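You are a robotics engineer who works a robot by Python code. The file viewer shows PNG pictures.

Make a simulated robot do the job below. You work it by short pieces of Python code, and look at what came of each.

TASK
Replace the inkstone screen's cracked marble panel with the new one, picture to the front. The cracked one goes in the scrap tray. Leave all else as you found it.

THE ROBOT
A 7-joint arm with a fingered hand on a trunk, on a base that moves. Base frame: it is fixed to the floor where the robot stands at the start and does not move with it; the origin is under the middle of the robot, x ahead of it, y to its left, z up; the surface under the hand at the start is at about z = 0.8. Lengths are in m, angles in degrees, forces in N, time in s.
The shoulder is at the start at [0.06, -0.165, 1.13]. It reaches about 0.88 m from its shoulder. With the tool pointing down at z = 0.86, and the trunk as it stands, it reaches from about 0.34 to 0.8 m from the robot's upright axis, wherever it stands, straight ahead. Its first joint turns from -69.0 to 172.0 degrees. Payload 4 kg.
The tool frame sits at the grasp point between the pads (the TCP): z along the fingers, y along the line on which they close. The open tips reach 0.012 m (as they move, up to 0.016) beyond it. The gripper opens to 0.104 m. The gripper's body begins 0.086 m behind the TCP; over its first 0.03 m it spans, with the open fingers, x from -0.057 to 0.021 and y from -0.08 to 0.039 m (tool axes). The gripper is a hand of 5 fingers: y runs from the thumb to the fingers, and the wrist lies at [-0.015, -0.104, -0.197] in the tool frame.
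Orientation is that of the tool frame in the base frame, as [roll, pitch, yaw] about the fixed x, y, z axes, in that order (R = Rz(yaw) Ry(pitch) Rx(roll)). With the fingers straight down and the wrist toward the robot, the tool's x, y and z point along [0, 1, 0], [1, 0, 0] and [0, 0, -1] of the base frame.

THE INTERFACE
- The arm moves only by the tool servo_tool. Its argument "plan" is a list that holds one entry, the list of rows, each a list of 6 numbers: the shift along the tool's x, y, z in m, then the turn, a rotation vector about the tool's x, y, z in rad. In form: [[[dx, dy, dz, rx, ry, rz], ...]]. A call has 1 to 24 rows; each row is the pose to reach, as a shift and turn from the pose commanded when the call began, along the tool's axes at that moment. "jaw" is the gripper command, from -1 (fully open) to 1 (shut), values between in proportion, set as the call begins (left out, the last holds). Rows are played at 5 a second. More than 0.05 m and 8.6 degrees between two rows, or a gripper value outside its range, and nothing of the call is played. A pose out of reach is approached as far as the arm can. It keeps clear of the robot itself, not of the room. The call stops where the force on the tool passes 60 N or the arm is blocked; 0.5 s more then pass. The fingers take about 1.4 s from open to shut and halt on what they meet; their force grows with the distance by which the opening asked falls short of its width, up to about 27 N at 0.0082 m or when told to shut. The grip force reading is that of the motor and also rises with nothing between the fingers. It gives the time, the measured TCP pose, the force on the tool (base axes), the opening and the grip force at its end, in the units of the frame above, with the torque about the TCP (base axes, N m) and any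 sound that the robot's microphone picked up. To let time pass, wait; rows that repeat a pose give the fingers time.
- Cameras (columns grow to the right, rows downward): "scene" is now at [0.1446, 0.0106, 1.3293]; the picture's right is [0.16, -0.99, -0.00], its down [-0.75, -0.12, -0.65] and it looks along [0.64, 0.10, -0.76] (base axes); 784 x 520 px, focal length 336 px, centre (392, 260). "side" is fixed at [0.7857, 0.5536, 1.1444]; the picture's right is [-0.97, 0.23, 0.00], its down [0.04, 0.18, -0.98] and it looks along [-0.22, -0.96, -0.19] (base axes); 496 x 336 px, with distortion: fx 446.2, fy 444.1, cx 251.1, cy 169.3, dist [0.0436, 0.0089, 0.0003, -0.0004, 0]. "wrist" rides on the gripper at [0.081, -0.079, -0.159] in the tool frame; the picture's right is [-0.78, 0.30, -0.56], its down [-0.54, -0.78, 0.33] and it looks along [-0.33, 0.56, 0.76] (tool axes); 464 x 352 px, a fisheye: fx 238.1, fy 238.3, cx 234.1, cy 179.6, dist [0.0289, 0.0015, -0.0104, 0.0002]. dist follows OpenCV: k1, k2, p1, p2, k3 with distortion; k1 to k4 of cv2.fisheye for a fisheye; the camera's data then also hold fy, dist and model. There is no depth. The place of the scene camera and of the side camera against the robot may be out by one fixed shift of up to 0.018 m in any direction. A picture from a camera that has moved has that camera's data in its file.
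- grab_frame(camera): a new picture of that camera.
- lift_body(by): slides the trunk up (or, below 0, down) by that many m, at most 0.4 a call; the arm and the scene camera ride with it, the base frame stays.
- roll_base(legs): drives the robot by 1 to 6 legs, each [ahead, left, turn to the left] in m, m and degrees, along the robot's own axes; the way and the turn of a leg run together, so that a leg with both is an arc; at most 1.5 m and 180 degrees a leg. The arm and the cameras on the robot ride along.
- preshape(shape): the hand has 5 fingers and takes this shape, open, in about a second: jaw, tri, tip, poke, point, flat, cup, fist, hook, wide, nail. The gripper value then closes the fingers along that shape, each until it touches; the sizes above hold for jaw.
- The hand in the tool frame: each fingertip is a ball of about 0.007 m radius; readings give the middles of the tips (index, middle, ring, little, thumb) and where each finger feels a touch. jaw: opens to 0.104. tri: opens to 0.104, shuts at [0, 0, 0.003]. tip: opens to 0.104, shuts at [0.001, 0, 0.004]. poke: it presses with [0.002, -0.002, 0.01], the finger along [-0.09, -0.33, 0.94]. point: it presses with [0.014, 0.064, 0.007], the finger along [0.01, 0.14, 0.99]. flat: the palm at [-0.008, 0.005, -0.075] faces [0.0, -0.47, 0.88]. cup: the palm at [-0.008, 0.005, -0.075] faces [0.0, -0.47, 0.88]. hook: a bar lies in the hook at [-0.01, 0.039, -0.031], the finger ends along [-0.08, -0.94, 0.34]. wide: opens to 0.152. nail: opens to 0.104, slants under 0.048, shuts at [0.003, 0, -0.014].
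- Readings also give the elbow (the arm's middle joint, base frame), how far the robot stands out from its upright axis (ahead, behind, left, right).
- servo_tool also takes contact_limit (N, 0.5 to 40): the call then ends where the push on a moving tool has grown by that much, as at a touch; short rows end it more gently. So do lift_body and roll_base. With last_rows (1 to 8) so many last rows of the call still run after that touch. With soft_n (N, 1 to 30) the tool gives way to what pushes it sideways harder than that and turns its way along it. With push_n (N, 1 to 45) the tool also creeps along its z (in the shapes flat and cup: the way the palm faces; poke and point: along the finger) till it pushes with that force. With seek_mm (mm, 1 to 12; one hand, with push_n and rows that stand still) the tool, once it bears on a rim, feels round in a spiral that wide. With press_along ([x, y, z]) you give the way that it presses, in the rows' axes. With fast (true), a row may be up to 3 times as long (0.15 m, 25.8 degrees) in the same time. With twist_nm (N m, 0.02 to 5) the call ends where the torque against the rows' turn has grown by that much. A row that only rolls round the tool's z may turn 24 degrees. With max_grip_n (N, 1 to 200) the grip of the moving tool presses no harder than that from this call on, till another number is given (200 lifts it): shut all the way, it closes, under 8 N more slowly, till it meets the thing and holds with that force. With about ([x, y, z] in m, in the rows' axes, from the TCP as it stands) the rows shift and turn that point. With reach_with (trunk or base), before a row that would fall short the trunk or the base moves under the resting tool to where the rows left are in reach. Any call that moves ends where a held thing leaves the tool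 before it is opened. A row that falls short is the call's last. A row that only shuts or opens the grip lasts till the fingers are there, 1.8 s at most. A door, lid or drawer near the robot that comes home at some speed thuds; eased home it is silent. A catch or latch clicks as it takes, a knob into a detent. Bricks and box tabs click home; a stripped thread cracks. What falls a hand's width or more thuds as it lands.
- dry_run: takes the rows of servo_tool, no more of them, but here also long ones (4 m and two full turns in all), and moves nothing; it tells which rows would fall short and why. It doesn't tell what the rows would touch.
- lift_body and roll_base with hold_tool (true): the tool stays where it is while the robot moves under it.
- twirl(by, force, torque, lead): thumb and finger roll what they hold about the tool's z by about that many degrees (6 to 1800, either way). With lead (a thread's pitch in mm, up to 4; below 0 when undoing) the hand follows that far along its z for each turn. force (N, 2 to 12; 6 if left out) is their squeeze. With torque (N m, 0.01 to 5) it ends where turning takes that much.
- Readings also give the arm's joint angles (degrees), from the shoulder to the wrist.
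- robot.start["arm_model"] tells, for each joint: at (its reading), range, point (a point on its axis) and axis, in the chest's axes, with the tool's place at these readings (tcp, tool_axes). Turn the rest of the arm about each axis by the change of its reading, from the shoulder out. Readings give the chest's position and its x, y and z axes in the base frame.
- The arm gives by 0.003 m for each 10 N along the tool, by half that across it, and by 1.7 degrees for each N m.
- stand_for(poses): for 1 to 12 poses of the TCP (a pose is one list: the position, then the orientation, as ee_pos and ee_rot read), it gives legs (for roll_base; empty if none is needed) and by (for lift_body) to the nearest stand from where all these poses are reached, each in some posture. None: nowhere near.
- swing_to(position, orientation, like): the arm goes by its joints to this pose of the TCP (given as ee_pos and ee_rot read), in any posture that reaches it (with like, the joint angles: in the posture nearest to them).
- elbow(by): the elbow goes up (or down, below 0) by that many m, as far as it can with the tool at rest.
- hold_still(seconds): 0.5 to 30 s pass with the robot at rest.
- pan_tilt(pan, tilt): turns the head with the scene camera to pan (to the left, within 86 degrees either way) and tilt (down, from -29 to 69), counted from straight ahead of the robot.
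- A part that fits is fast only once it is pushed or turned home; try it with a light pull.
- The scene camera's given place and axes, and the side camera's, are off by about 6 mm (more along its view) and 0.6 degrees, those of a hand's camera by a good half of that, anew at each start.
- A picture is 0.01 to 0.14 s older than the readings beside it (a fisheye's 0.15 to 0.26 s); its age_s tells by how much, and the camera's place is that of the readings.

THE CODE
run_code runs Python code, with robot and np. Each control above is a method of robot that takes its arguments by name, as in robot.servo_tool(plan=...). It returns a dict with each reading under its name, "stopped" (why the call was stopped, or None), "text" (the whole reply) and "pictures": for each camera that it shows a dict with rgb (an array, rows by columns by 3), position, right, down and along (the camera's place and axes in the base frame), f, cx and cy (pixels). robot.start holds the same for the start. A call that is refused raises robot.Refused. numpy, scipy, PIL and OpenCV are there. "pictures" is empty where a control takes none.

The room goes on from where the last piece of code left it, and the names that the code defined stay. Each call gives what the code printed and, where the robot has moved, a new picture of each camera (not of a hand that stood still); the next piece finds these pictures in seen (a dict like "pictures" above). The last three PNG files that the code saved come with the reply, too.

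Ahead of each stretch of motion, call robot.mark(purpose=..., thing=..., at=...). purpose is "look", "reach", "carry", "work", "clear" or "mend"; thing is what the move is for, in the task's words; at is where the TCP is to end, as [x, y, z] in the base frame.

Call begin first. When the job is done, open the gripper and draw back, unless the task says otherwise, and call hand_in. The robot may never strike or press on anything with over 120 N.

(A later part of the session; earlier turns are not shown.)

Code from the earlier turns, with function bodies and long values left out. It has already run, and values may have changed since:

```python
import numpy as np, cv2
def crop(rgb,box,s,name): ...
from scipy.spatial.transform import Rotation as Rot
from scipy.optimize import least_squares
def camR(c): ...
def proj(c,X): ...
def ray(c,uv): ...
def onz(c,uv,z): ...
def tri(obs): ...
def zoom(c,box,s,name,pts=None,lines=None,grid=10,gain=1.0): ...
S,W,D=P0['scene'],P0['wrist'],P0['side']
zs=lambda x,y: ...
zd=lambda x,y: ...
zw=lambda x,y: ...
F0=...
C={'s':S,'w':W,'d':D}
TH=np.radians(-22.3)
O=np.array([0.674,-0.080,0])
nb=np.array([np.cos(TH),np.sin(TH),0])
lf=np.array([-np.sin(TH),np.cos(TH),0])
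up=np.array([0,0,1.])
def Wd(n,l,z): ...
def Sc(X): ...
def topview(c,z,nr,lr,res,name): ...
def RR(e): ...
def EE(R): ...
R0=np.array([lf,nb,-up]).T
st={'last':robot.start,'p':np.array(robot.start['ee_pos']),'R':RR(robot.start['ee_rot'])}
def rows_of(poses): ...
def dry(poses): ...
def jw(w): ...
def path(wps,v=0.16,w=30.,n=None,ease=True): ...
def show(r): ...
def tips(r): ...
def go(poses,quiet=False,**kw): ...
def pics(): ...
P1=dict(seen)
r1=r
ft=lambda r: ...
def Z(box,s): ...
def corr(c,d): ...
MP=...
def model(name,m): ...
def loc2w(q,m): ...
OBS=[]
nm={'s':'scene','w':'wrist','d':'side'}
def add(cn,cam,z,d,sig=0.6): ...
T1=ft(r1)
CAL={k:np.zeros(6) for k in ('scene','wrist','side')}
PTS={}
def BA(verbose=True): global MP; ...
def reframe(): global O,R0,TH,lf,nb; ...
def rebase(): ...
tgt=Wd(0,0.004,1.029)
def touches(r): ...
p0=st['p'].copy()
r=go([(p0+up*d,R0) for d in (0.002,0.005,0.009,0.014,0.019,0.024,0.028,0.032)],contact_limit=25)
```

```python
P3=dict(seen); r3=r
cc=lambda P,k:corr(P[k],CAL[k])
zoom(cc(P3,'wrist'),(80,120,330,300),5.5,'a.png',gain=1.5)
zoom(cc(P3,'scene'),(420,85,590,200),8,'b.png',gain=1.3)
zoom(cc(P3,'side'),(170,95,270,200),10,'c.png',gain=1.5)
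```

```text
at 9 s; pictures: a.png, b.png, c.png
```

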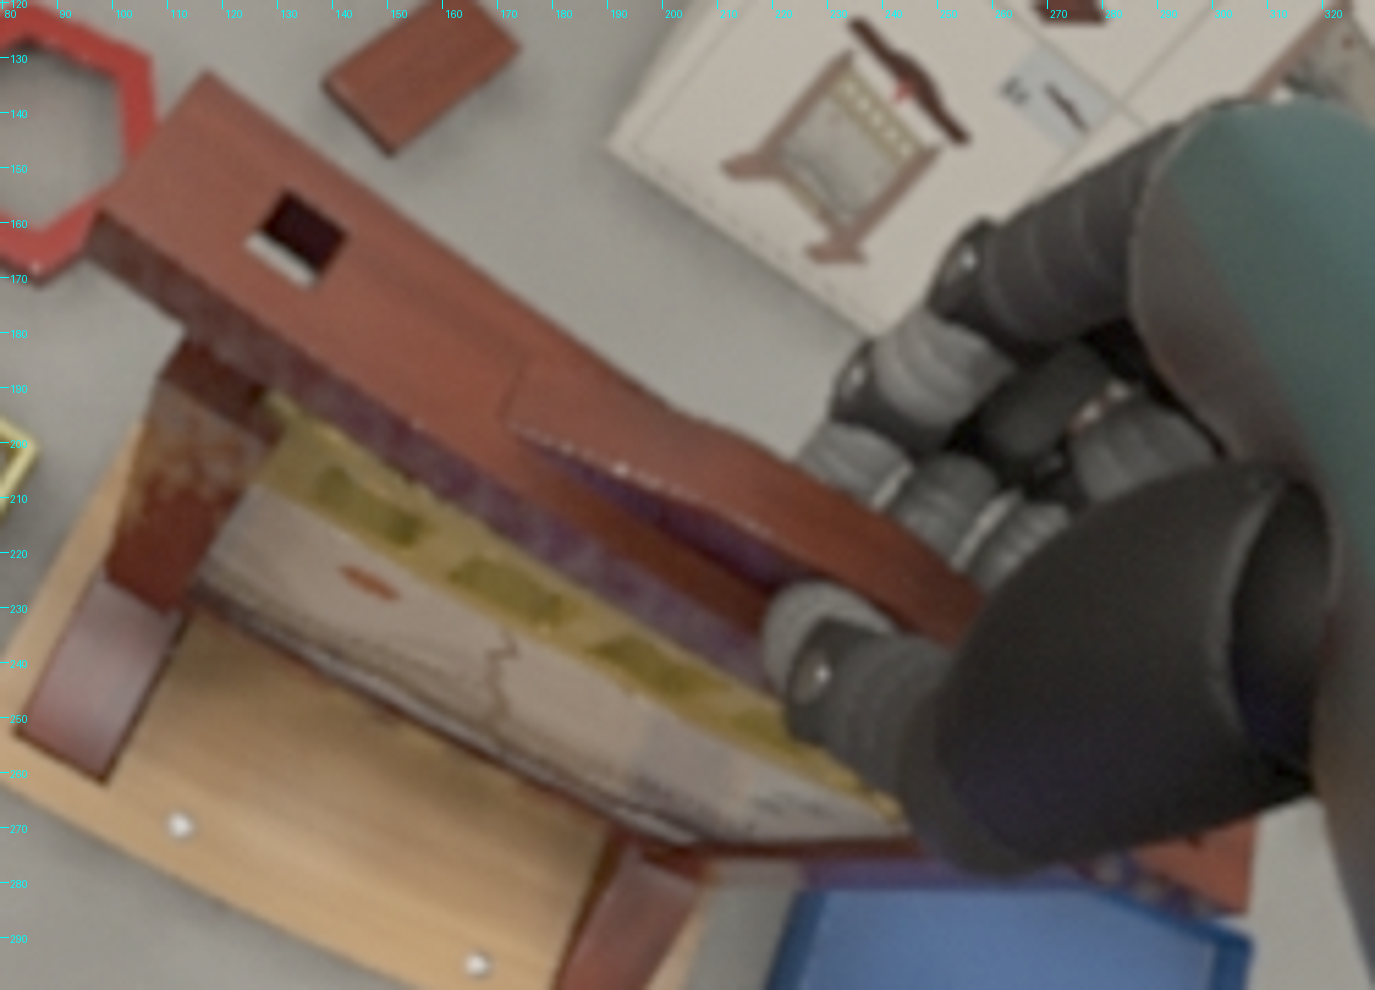

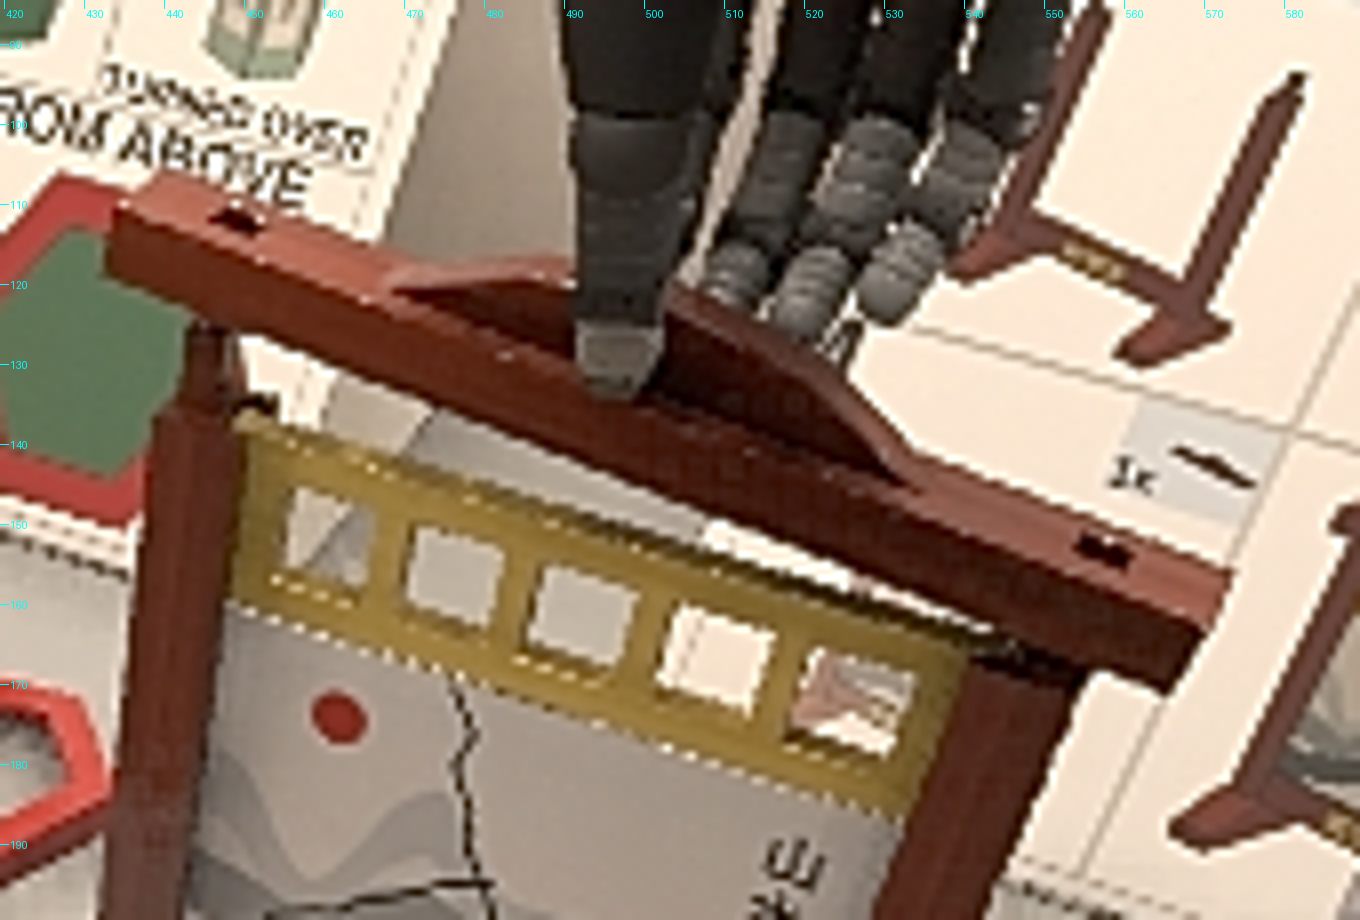

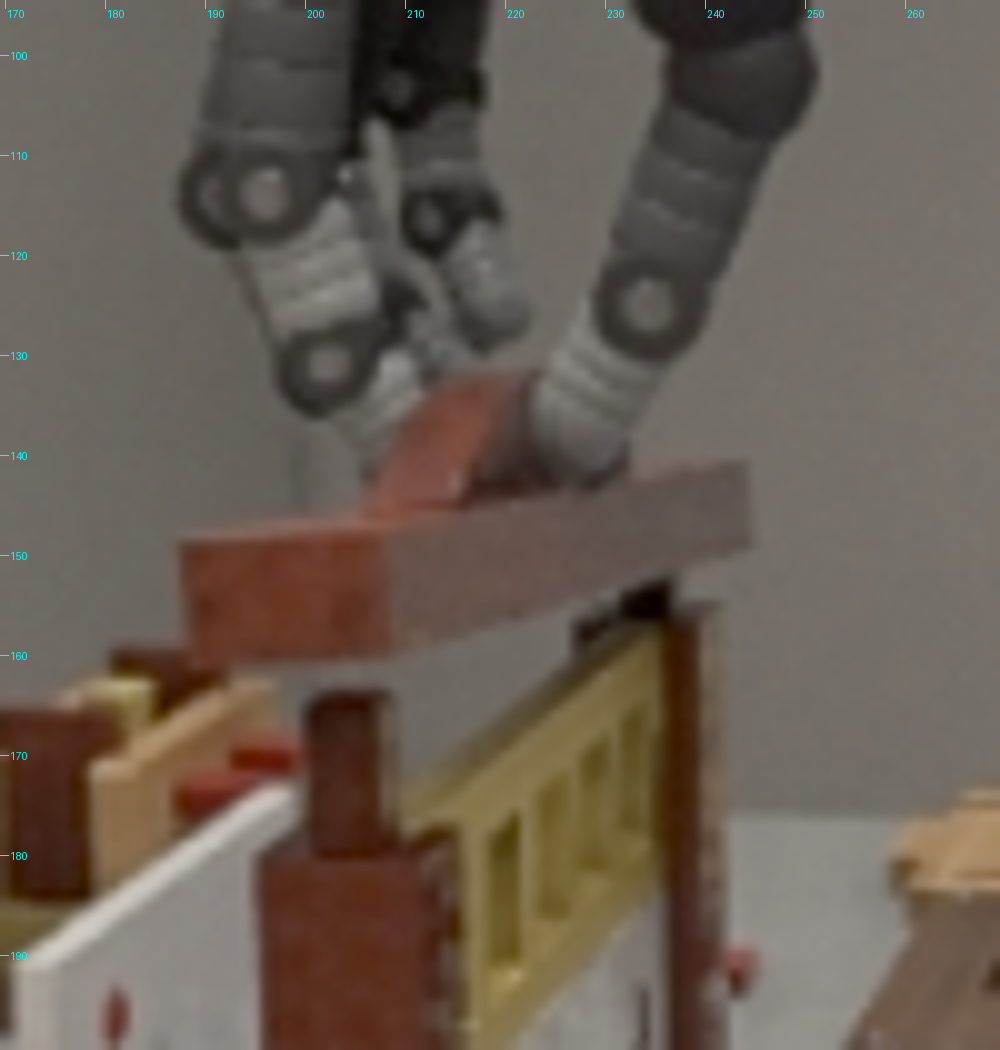

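```python
def fitbody(obs,pts,x0,prior=None,verbose=True):
    """obs [(cam,key,uv)], pts {key: local nlz}; x = n,l,z, rotvec(n,l,z) deg"""
    B=np.array([nb,lf,up]).T
    def Xw(x,q): return Wd(*x[:3])+B@Rot.from_rotvec(x[3:6],degrees=True).apply(q)
    def res(x):
        o=[proj(c,Xw(x,pts[k]))[0]-uv for c,k,uv in obs]
        if prior is not None: o.append((x-x0)/prior)
        return np.concatenate(o)
    s=least_squares(res,np.array(x0,float),x_scale=[1e-3]*3+[.5]*3,loss='soft_l1')
    if verbose:
        print('pose',s.x,'sd',np.sqrt(np.diag(np.linalg.pinv(s.jac.T@s.jac)))*0.5); print(np.round(s.fun[:2*len(obs)].reshape(-1,2),1).tolist())
    return s.x,(lambda q:Sc(Xw(s.x,q)))
rn,rl,rh=0.0128,0.1172,0.015
RP={'FL':(-rn,rl,rh),'BL':(rn,rl,rh),'FR':(-rn,-rl,rh),'BR':(rn,-rl,rh),'FLb':(-rn,rl,0),'BLb':(rn,rl,0),'FRb':(-rn,-rl,0),'mL':(0,0.094,rh),'mR':(0,-0.094,rh)}
def ob(c,z,d): return [(c,k,z(*uv)) for k,uv in d.items()]
o=ob(cc(P3,'wrist'),Z((80,120),5.5),{'FL':(100,208),'BL':(205,70),'FLb':(85,250),'mL':(297,238),'FR':(1248,912)})
o+=ob(cc(P3,'scene'),Z((420,85),8),{'FL':(110,207),'BL':(165,172),'FLb':(105,270),'BR':(1233,572),'FR':(1203,632),'FRb':(1167,693),'mL':(236,218),'mR':(1103,549)})
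o+=ob(cc(P3,'side'),Z((170,95),10),{'BL':(181,542),'FL':(385,535),'BLb':(190,665),'FLb':(390,655),'FR':(748,462),'FRb':(752,545)})
x,f=fitbody(o,RP,[0,0,1.03,0,0,0]); print(f((0,0.094,0)),f((0,-0.094,0)))
```

```text
pose [-0.      0.0026  1.0336  5.1364  3.0601 -0.2925] sd [0.0003 0.0002 0.0002 0.1205 0.8778 0.1296]
[[1.1, -0.1], [1.5, -0.0], [0.4, 0.6], [1.2, 0.1], [-0.2, -0.4], [-0.5, 0.1], [-0.7, -0.8], [-1.6, 0.7], [-1.1, -0.7], [-1.0, -0.8], [-1.3, -0.1], [-0.9, 0.6], [-1.5, 0.2], [0.1, -0.1], [0.3, -0.1], [-0.1, -0.1], [0.4, 0.3], [0.2, -0.6], [0.2, -0.2]]
[0.0007 0.0962 1.042 ] [-0.0007 -0.091   1.0252]
at 9 s; pictures: none, as the robot has not moved
```

```python
def rot_about(pose,pt,axis,deg):
    Q=Rot.from_rotvec(np.array(axis)*deg,degrees=True).as_matrix(); return (pt+Q@(pose[0]-pt),Q@pose[1])
base=(st['p']-up*0.002,st['R'])
ptR=Wd(0,-0.092,1.029)
a=rot_about(base,ptR,nb,-1.5)
ptL=Wd(0,0.096,1.037)
b=rot_about(a,ptL,nb,-3.8)
robot.mark(purpose='mend',thing='top rail of the inkstone screen',at=list(map(float,b[0])))
r=go([base,rot_about(base,ptR,nb,-0.8),a],max_grip_n=27)
print(touches(r))
r=go([rot_about(a,ptL,nb,-3.8*u) for u in (0.12,0.3,0.5,0.7,0.88,1)],contact_limit=5)
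print(touches(r))
```

```text
t 10.2 stop None | nlz [-0.0027  0.0045  1.0571] cmd [-0.      0.0048  1.0565] | rot vs R0 (n,l,z) [-1.5   0.   -0.16]
   F nlz [ 0.56 -1.07 -2.  ] T [ 0.014 -0.059  0.01 ] w 0.0155 gf 27.1
    {'touch': [[0.0081, 0.0155, 0.0076], [-0.011, 0.0121, 0.0028], [-0.0283, 0.0123, -0.0005], None, [0.0015, -0.0028, 0.002]], 'joint angles': [92.6, 22.1, -71.8, 76.8, 50.8, -99.4, 67.8], "joints allow a turn about the tool's z of": [70.0, -120.0]}
[array([0.0128, 0.0124, 1.0493]), array([ 0.0094, -0.0066,  1.0546]), array([ 0.0095, -0.0238,  1.0583]), None, array([-0.0055,  0.006 ,  1.0551])]
t 12.2 stop stopped in row 6: the force on the tool changed by as much as was asked; the commanded pose now lies on the row's line, as far along as the tool got | nlz [0.0002 0.0044 1.059 ] cmd [0.0002 0.0044 1.059 ] | rot vs R0 (n,l,z) [-5.    0.02 -0.36]
   F nlz [-0.04 -1.97 -3.3 ] T [ 0.053 -0.075 -0.02 ] w 0.0151 gf 26.9
    {'touch': [[0.008, 0.0145, 0.0079], [-0.0107, 0.0123, 0.0029], [-0.0272, 0.0126, 0.0024], None, [0.0, -0.0025, 0.0018]], 'joint angles': [93.7, 20.1, -73.0, 74.1, 50.3, -101.0, 65.7], "joints allow a turn about the tool's z of": [70.0, -110.0], 'stopped in row 6': "the force on the tool changed by as much as was asked; the commanded pose now lies on the row's line, as far along as the tool got"}
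[array([0.0147, 0.0116, 1.0504]), array([ 0.0124, -0.0066,  1.057 ]), array([ 0.0126, -0.023 ,  1.059 ]), None, array([-0.0023,  0.0043,  1.0572])]
at 12 s; pictures: scene, wrist, side
```

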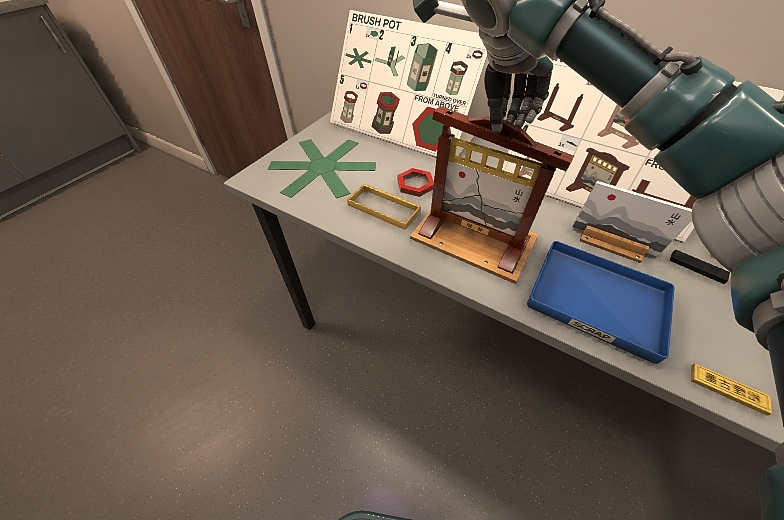

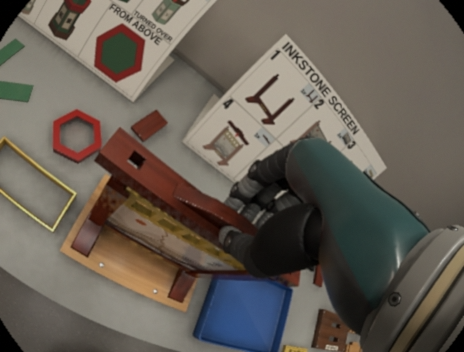

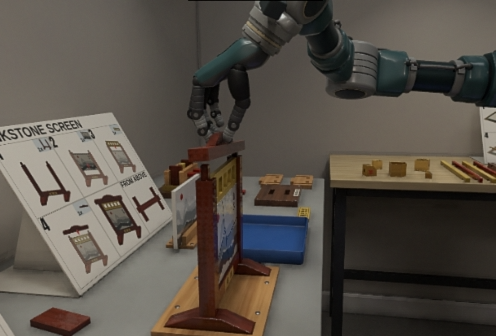

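```python
P4=dict(seen)
p0,Rc=st['p'].copy(),st['R'].copy()
tg=p0-up*0.0045-lf*0.0005-nb*0.0005
robot.mark(purpose='mend',thing='top rail of the inkstone screen',at=list(map(float,tg)))
r=go([(p0+(tg-p0)*u,Rc) for u in (0.3,0.7,1,1)])
print(touches(r))
P5=pics()
zoom(cc(P5,'wrist'),(80,110,330,300),5.5,'a.png',gain=1.5)
zoom(cc(P5,'scene'),(420,85,590,200),8,'b.png',gain=1.3)
zoom(cc(P5,'side'),(170,95,270,200),10,'c.png',gain=1.5)
```

```text
t 13.2 stop None | nlz [-0.0025  0.0045  1.0555] cmd [-0.0003  0.0039  1.0545] | rot vs R0 (n,l,z) [-5.   -0.1  -0.06]
   F nlz [ 2.94 -0.28  0.1 ] T [-0.054 -0.077  0.11 ] w 0.0146 gf 26.8
    {'touch': [[0.0079, 0.0155, 0.0075], [-0.011, 0.0118, 0.0032], [-0.0277, 0.0129, 0.0007], None, [0.0002, -0.0026, 0.0008]], 'joint angles': [93.3, 20.3, -73.1, 74.8, 50.0, -101.0, 66.0], "joints allow a turn about the tool's z of": [70.0, -120.0]}
[array([0.013 , 0.0117, 1.0474]), array([ 0.0092, -0.0068,  1.0533]), array([ 0.0103, -0.0232,  1.0572]), None, array([-0.0051,  0.0046,  1.0547])]
at 13 s; pictures: scene, wrist, side, a.png, b.png, c.png
```

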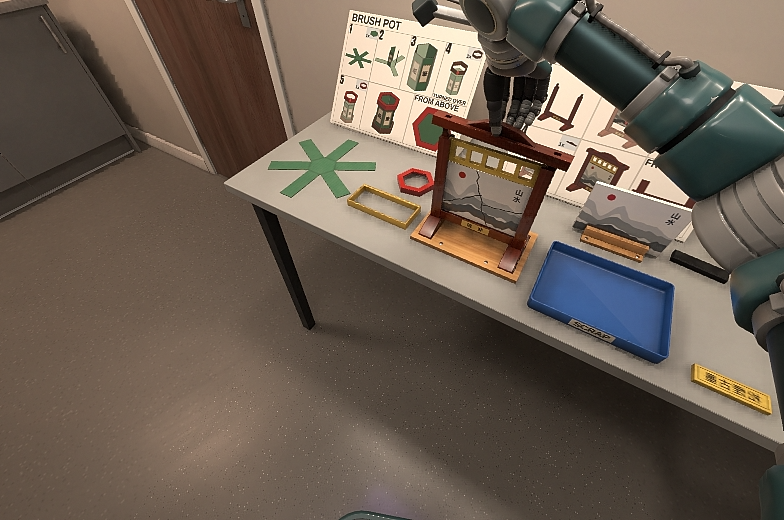

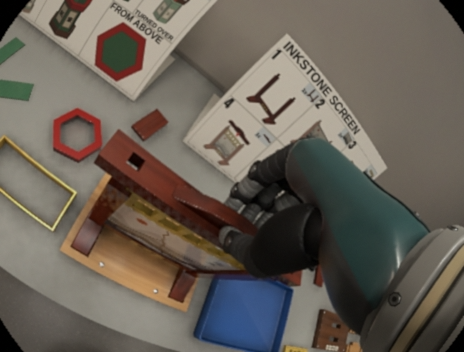

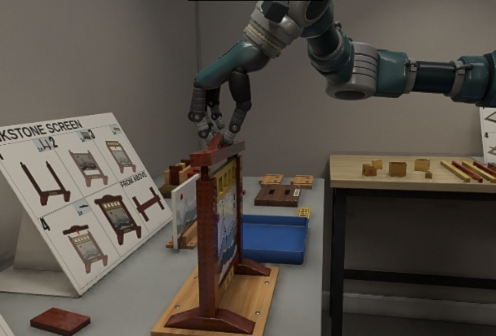

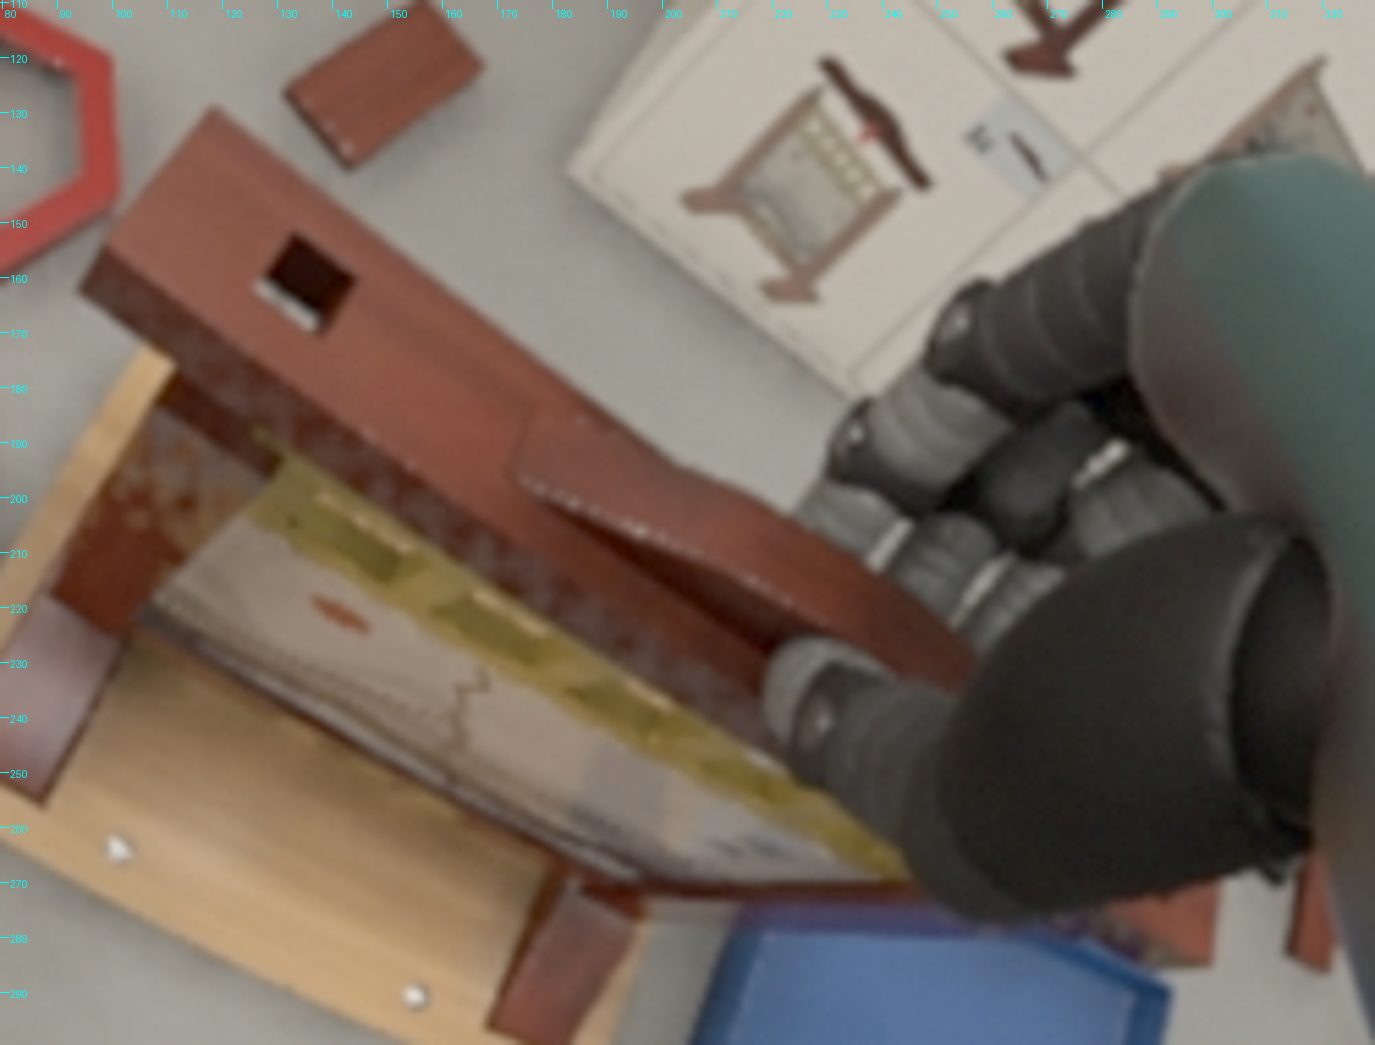

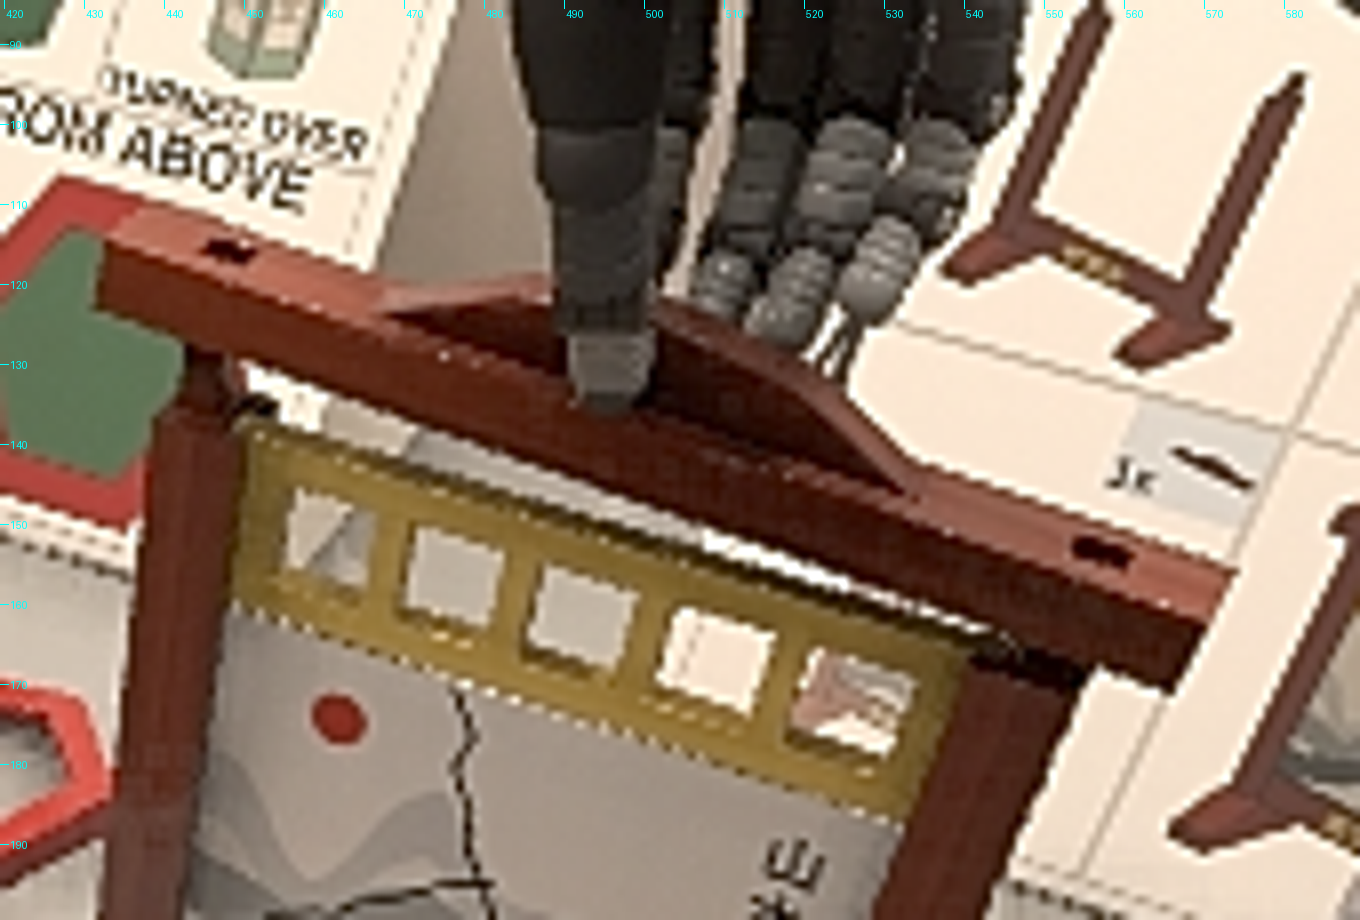

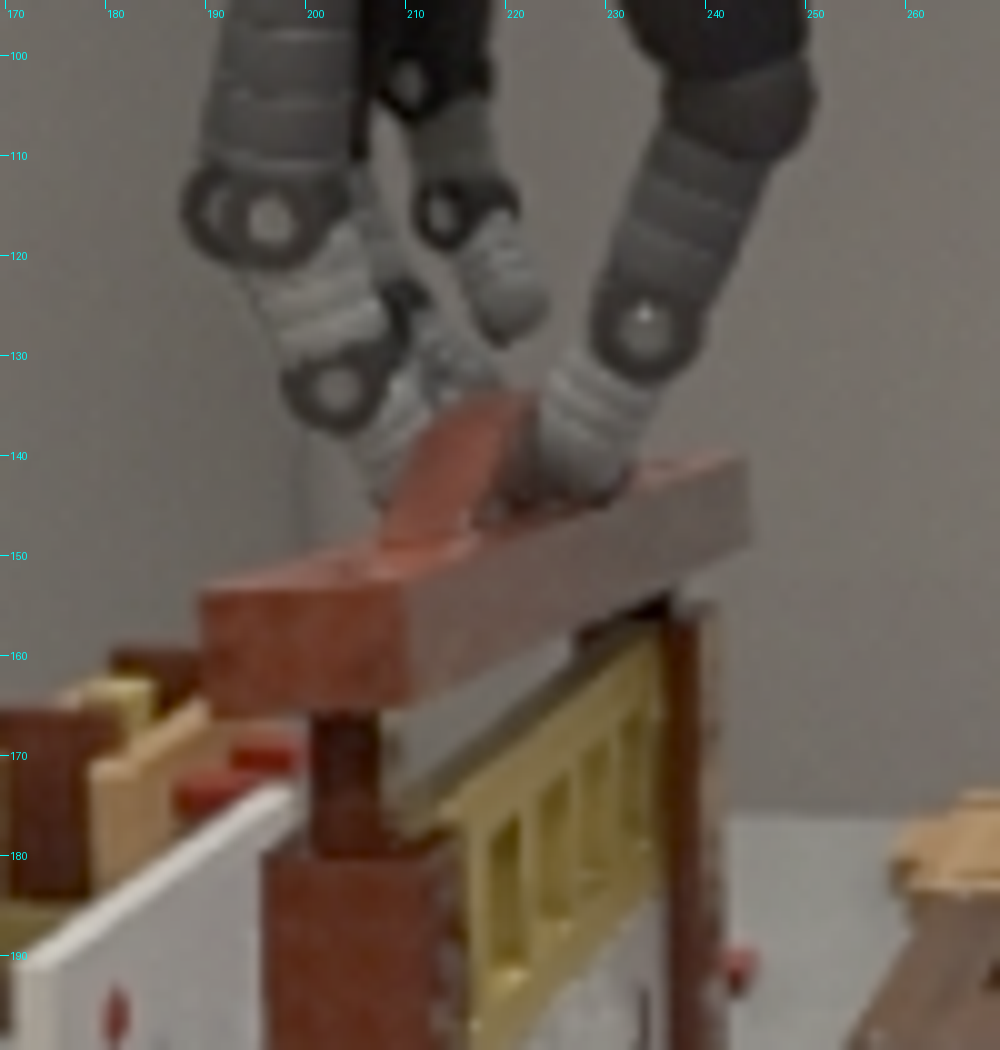

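```python
o=ob(cc(P5,'wrist'),Z((80,110),5.5),{'FL':(106,245),'BL':(213,104),'FLb':(79,290),'mL':(305,283),'FR':(1212,966)})
o+=ob(cc(P5,'scene'),Z((420,85),8),{'FL':(103,240),'BL':(150,203),'FLb':(98,305),'BR':(1238,572),'FR':(1205,627),'FRb':(1172,693),'mL':(229,250),'mR':(1103,551)})
o+=ob(cc(P5,'side'),Z((170,95),10),{'BL':(200,594),'FL':(405,585),'BLb':(206,716),'FLb':(410,706),'FR':(748,458),'FRb':(750,542)})
x,f=fitbody(o,RP,[0,0,1.03,0,0,0]); print(f((0,0.094,0)),f((0,-0.094,0)))
print(st['last']['text'])
```

```text
pose [-0.0009  0.002   1.0308  3.4904  3.4539  0.1271] sd [0.0003 0.0002 0.0002 0.118  0.8689 0.1387]
[[0.3, 0.3], [0.7, 0.5], [0.5, 0.4], [0.4, 0.0], [-0.1, -0.8], [-0.3, 0.0], [0.4, -0.6], [-1.1, 0.3], [-1.4, -0.8], [-0.7, -0.4], [-1.2, -0.1], [-0.7, 0.3], [-1.3, 0.2], [-0.3, -0.2], [-0.2, -0.1], [0.0, -0.1], [0.1, 0.2], [0.2, -0.6], [0.5, -0.3]]
[-0.001   0.0959  1.0365] [-0.0009 -0.0918  1.025 ]
t: 13.2
ee_pos: [0.6771, -0.074, 1.0555]
ee_rot: [179.9, 5.0, 67.0]
wrist_force: [2.6, -1.4, 0.1]
wrist_torque: [-0.08, -0.05, 0.11]
gripper_width: 0.0146
gripper_force: 26.8
shape: jaw
fingertips: [[0.0063, 0.0164, 0.0041], [-0.0117, 0.0169, 0.0028], [-0.0265, 0.017, 0.0], [-0.0424, 0.0129, -0.012], [-0.0001, -0.0074, 0.0004]]
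touch: [[0.0079, 0.0155, 0.0075], [-0.011, 0.0118, 0.0032], [-0.0277, 0.0129, 0.0007], -, [0.0002, -0.0026, 0.0008]]
joint angles: [93.3, 20.3, -73.1, 74.8, 50.0, -101.0, 66.0]
elbow: [0.3845, -0.2661, 1.156]
joints allow a turn about the tool's z of: [70.0, -120.0]
trunk travel left (down, up): [-0.626, 0.284]
robot x, y, heading: [0.0013, 0.0005, -0.0]
stands out: [0.728, 0.24, 0.24, 0.344]
chest position: [0.0051, -0.0021, 1.1321]
chest axes: [[1.0, 0.0, -0.0038], [0.0, 1.0, 0.0022], [0.0038, -0.0022, 1.0]]
head pan, tilt: [9.0, 49.6]
at 13 s; pictures: none, as the robot has not moved
```

```python
g=robot.grab_frame(camera='side'); print({k:v for k,v in g.items() if k!='pictures'})
h=robot.hold_still(seconds=0.5); print(h['text'])
```

```text
{'stopped': None, 'text': 'taken', 'taken': ''}
t: 13.7
ee_pos: [0.6771, -0.074, 1.0555]
ee_rot: [179.9, 5.0, 67.0]
wrist_force: [1.8, -2.6, -0.9]
mean force: [2.06, -2.31, -0.08]
wrist_torque: [-0.08, -0.07, 0.07]
gripper_width: 0.0146
gripper_force: 27.0
shape: jaw
fingertips: [[0.0063, 0.0164, 0.0041], [-0.0117, 0.0169, 0.0028], [-0.0265, 0.017, 0.0], [-0.0424, 0.0129, -0.012], [-0.0001, -0.0074, 0.0004]]
touch: [[0.0071, 0.015, 0.0082], [-0.0123, 0.012, 0.0027], [-0.0274, 0.0132, 0.001], -, [0.0002, -0.0019, 0.0012]]
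joint angles: [93.4, 20.3, -73.1, 74.9, 50.0, -101.0, 66.0]
elbow: [0.3845, -0.2661, 1.156]
trunk travel left (down, up): [-0.626, 0.284]
robot x, y, heading: [0.0014, 0.0005, -0.0]
stands out: [0.728, 0.24, 0.24, 0.345]
chest position: [0.0052, -0.0021, 1.1321]
chest axes: [[1.0, 0.0, -0.0038], [0.0, 1.0, 0.0022], [0.0038, -0.0022, 1.0]]
head pan, tilt: [9.0, 49.6]
at 14 s; pictures: scene, wrist, side
```

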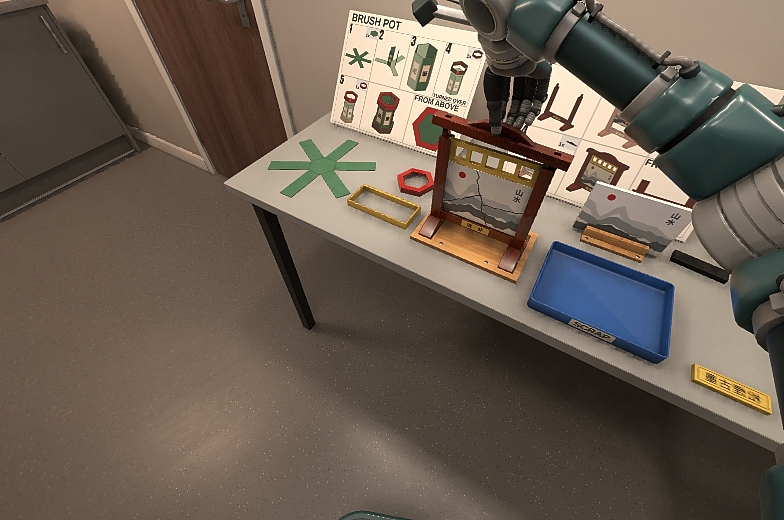

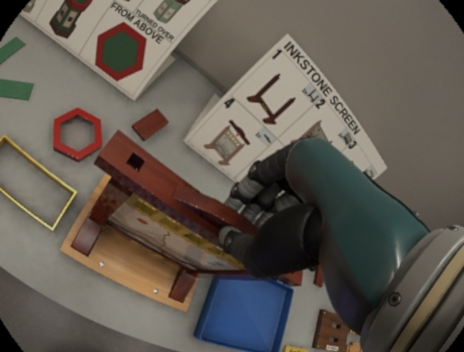

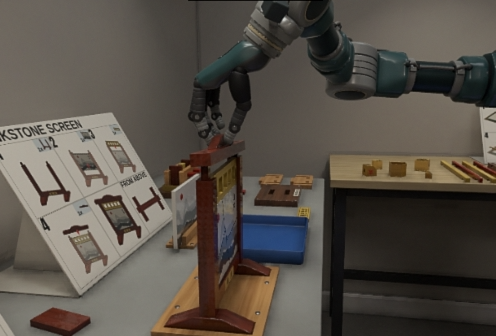

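```python
def meanF(r):
    return np.round(np.array([nb,lf,up])@np.array(r.get('mean force',r['wrist_force'])),2)
p0,Rc=st['p'].copy(),st['R'].copy()
pt=Wd(0,0.002,1.052)
def stp(u):
    a=rot_about((p0,Rc),pt,nb,-3*u); return (a[0]+u*(nb*0.002-lf*0.001),a[1])
robot.mark(purpose='mend',thing='top rail of the inkstone screen',at=list(map(float,stp(1)[0])))
r=go([stp(u) for u in (0.3,0.7,1,1,1,1)])
print(meanF(r),touches(r))
P6=pics()
zoom(cc(P6,'scene'),(420,85,590,200),8,'b.png',gain=1.3)
zoom(cc(P6,'side'),(170,95,270,200),10,'c.png',gain=1.5)
```

```text
t 15.0 stop None | nlz [-0.0023  0.005   1.0555] cmd [0.0017 0.0031 1.0544] | rot vs R0 (n,l,z) [-7.6  -0.21  0.15]
   F nlz [-0.03  1.62 -0.9 ] T [ 0.078 -0.108  0.11 ] w 0.0146 gf 27.0
    {'mean force': [0.09, 1.16, -0.7], 'touch': [[0.0082, 0.0138, 0.0074], [-0.0105, 0.0123, 0.0032], [-0.0263, 0.011, 0.0019], None, [0.0013, -0.0027, 0.0022]], 'joint angles': [93.9, 19.1, -74.1, 72.9, 49.7, -101.8, 64.2], "joints allow a turn about the tool's z of": [60.0, -110.0]}
[-0.37  1.1  -0.7 ] [array([0.0115, 0.0122, 1.0471]), array([ 0.01  , -0.0058,  1.0538]), array([ 0.0087, -0.0213,  1.0571]), None, array([-0.005 ,  0.006 ,  1.0531])]
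at 15 s; pictures: scene, wrist, side, b.png, c.png
```

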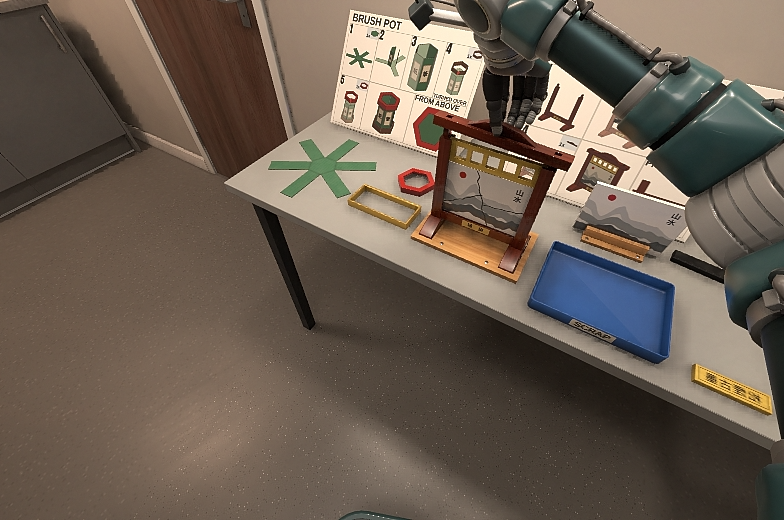

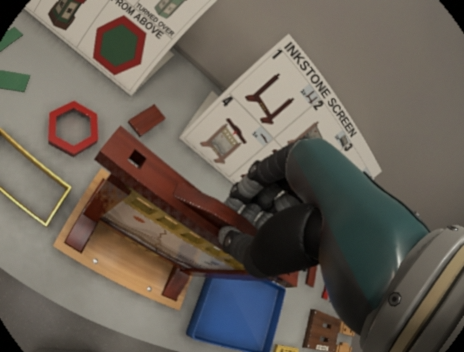

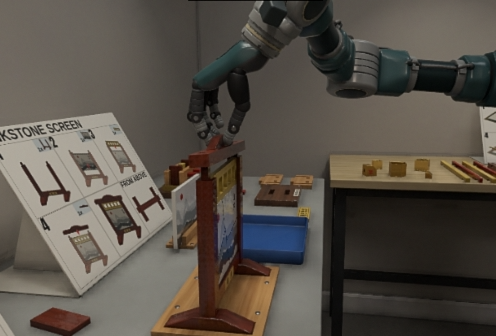

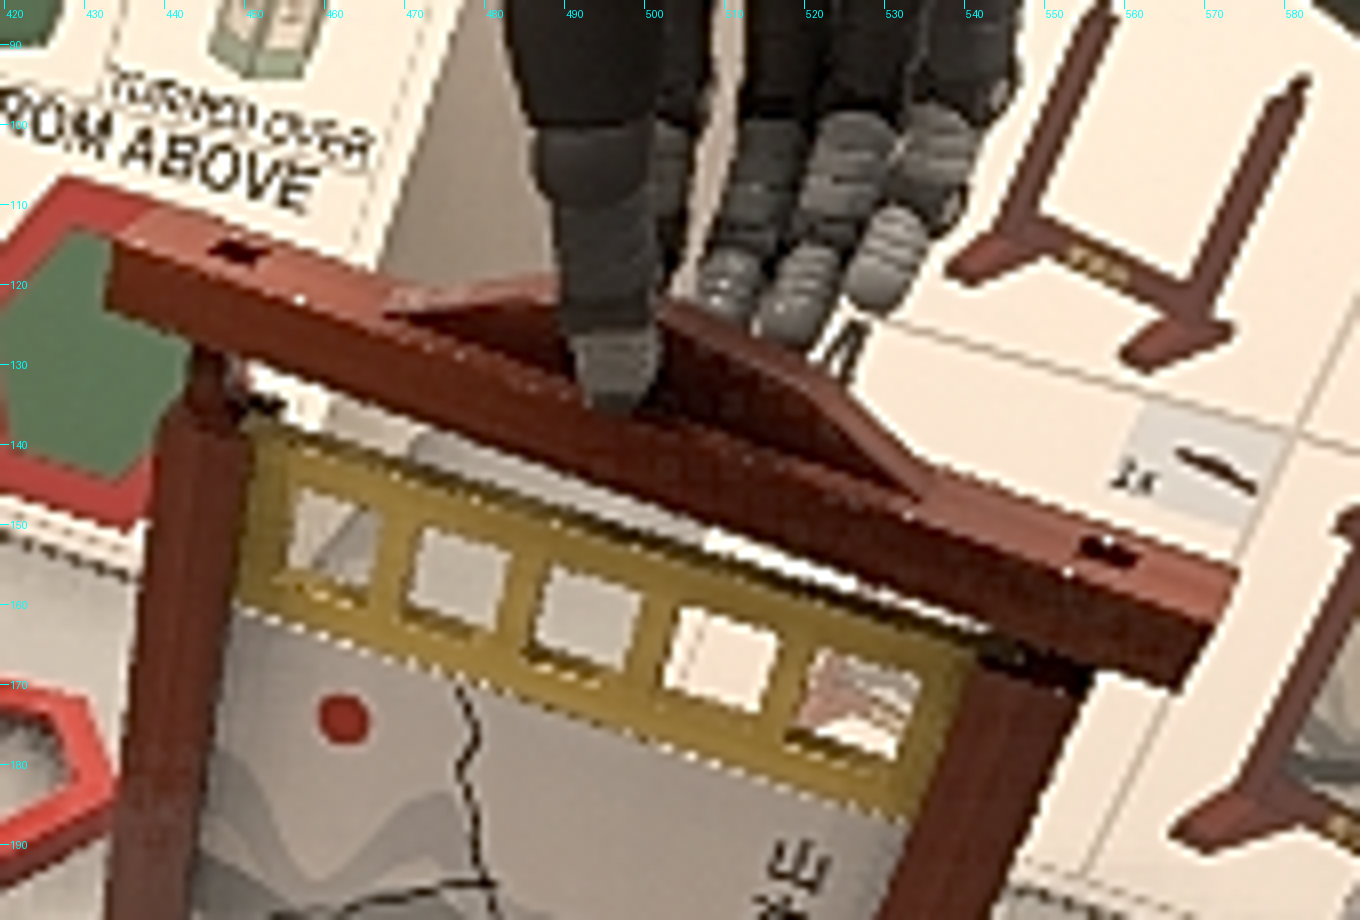

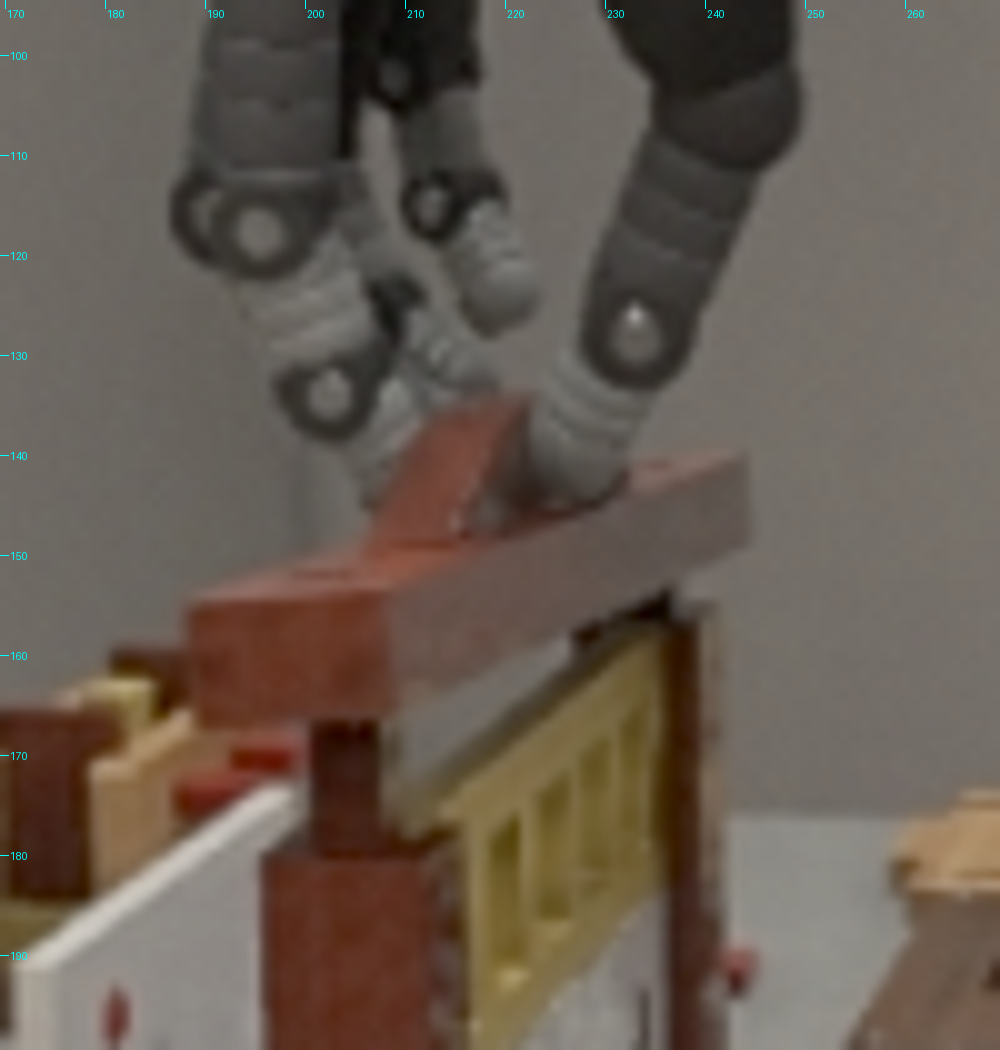

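```python
p0,Rc=st['p'].copy(),st['R'].copy()
robot.mark(purpose='mend',thing='top rail of the inkstone screen',at=list(map(float,p0+up*0.004)))
r=go([(p0,Rc)],jaw=jw(0.044))
r=go(path([(p0+up*0.004,R0)],w=15))
P7=pics()
zoom(cc(P7,'wrist'),(80,110,330,300),5.5,'a.png',gain=1.5)
zoom(cc(P7,'scene'),(420,85,590,200),8,'b.png',gain=1.3)
zoom(cc(P7,'side'),(170,95,270,200),10,'c.png',gain=1.5,pts=ft(r))
```

```text
t 16.5 stop None | nlz [0.     0.003  1.0561] cmd [0.0017 0.0031 1.0544] | rot vs R0 (n,l,z) [-7.6   0.1  -0.07]
   F nlz [ 0.07  1.12 -0.2 ] T [-0.024 -0.021  0.   ] w 0.0435 gf 0.0
    {'mean force': [-0.17, 0.52, 0.02], 'joint angles': [94.0, 19.0, -74.1, 72.6, 49.7, -102.0, 64.1], "joints allow a turn about the tool's z of": [60.0, -110.0]}
t 17.7 stop None | nlz [-0.0006  0.0035  1.0616] cmd [0.0017 0.0031 1.0584] | rot vs R0 (n,l,z) [ 0.3  -0.   -0.26]
   F nlz [-0.09 -0.04  0.8 ] T [-0.015 -0.017  0.01 ] w 0.0437 gf 0.1
    {'joint angles': [91.9, 22.8, -70.3, 77.3, 50.5, -98.6, 67.9], "joints allow a turn about the tool's z of": [70.0, -120.0]}
at 18 s; pictures: scene, wrist, side, a.png, b.png, c.png
```

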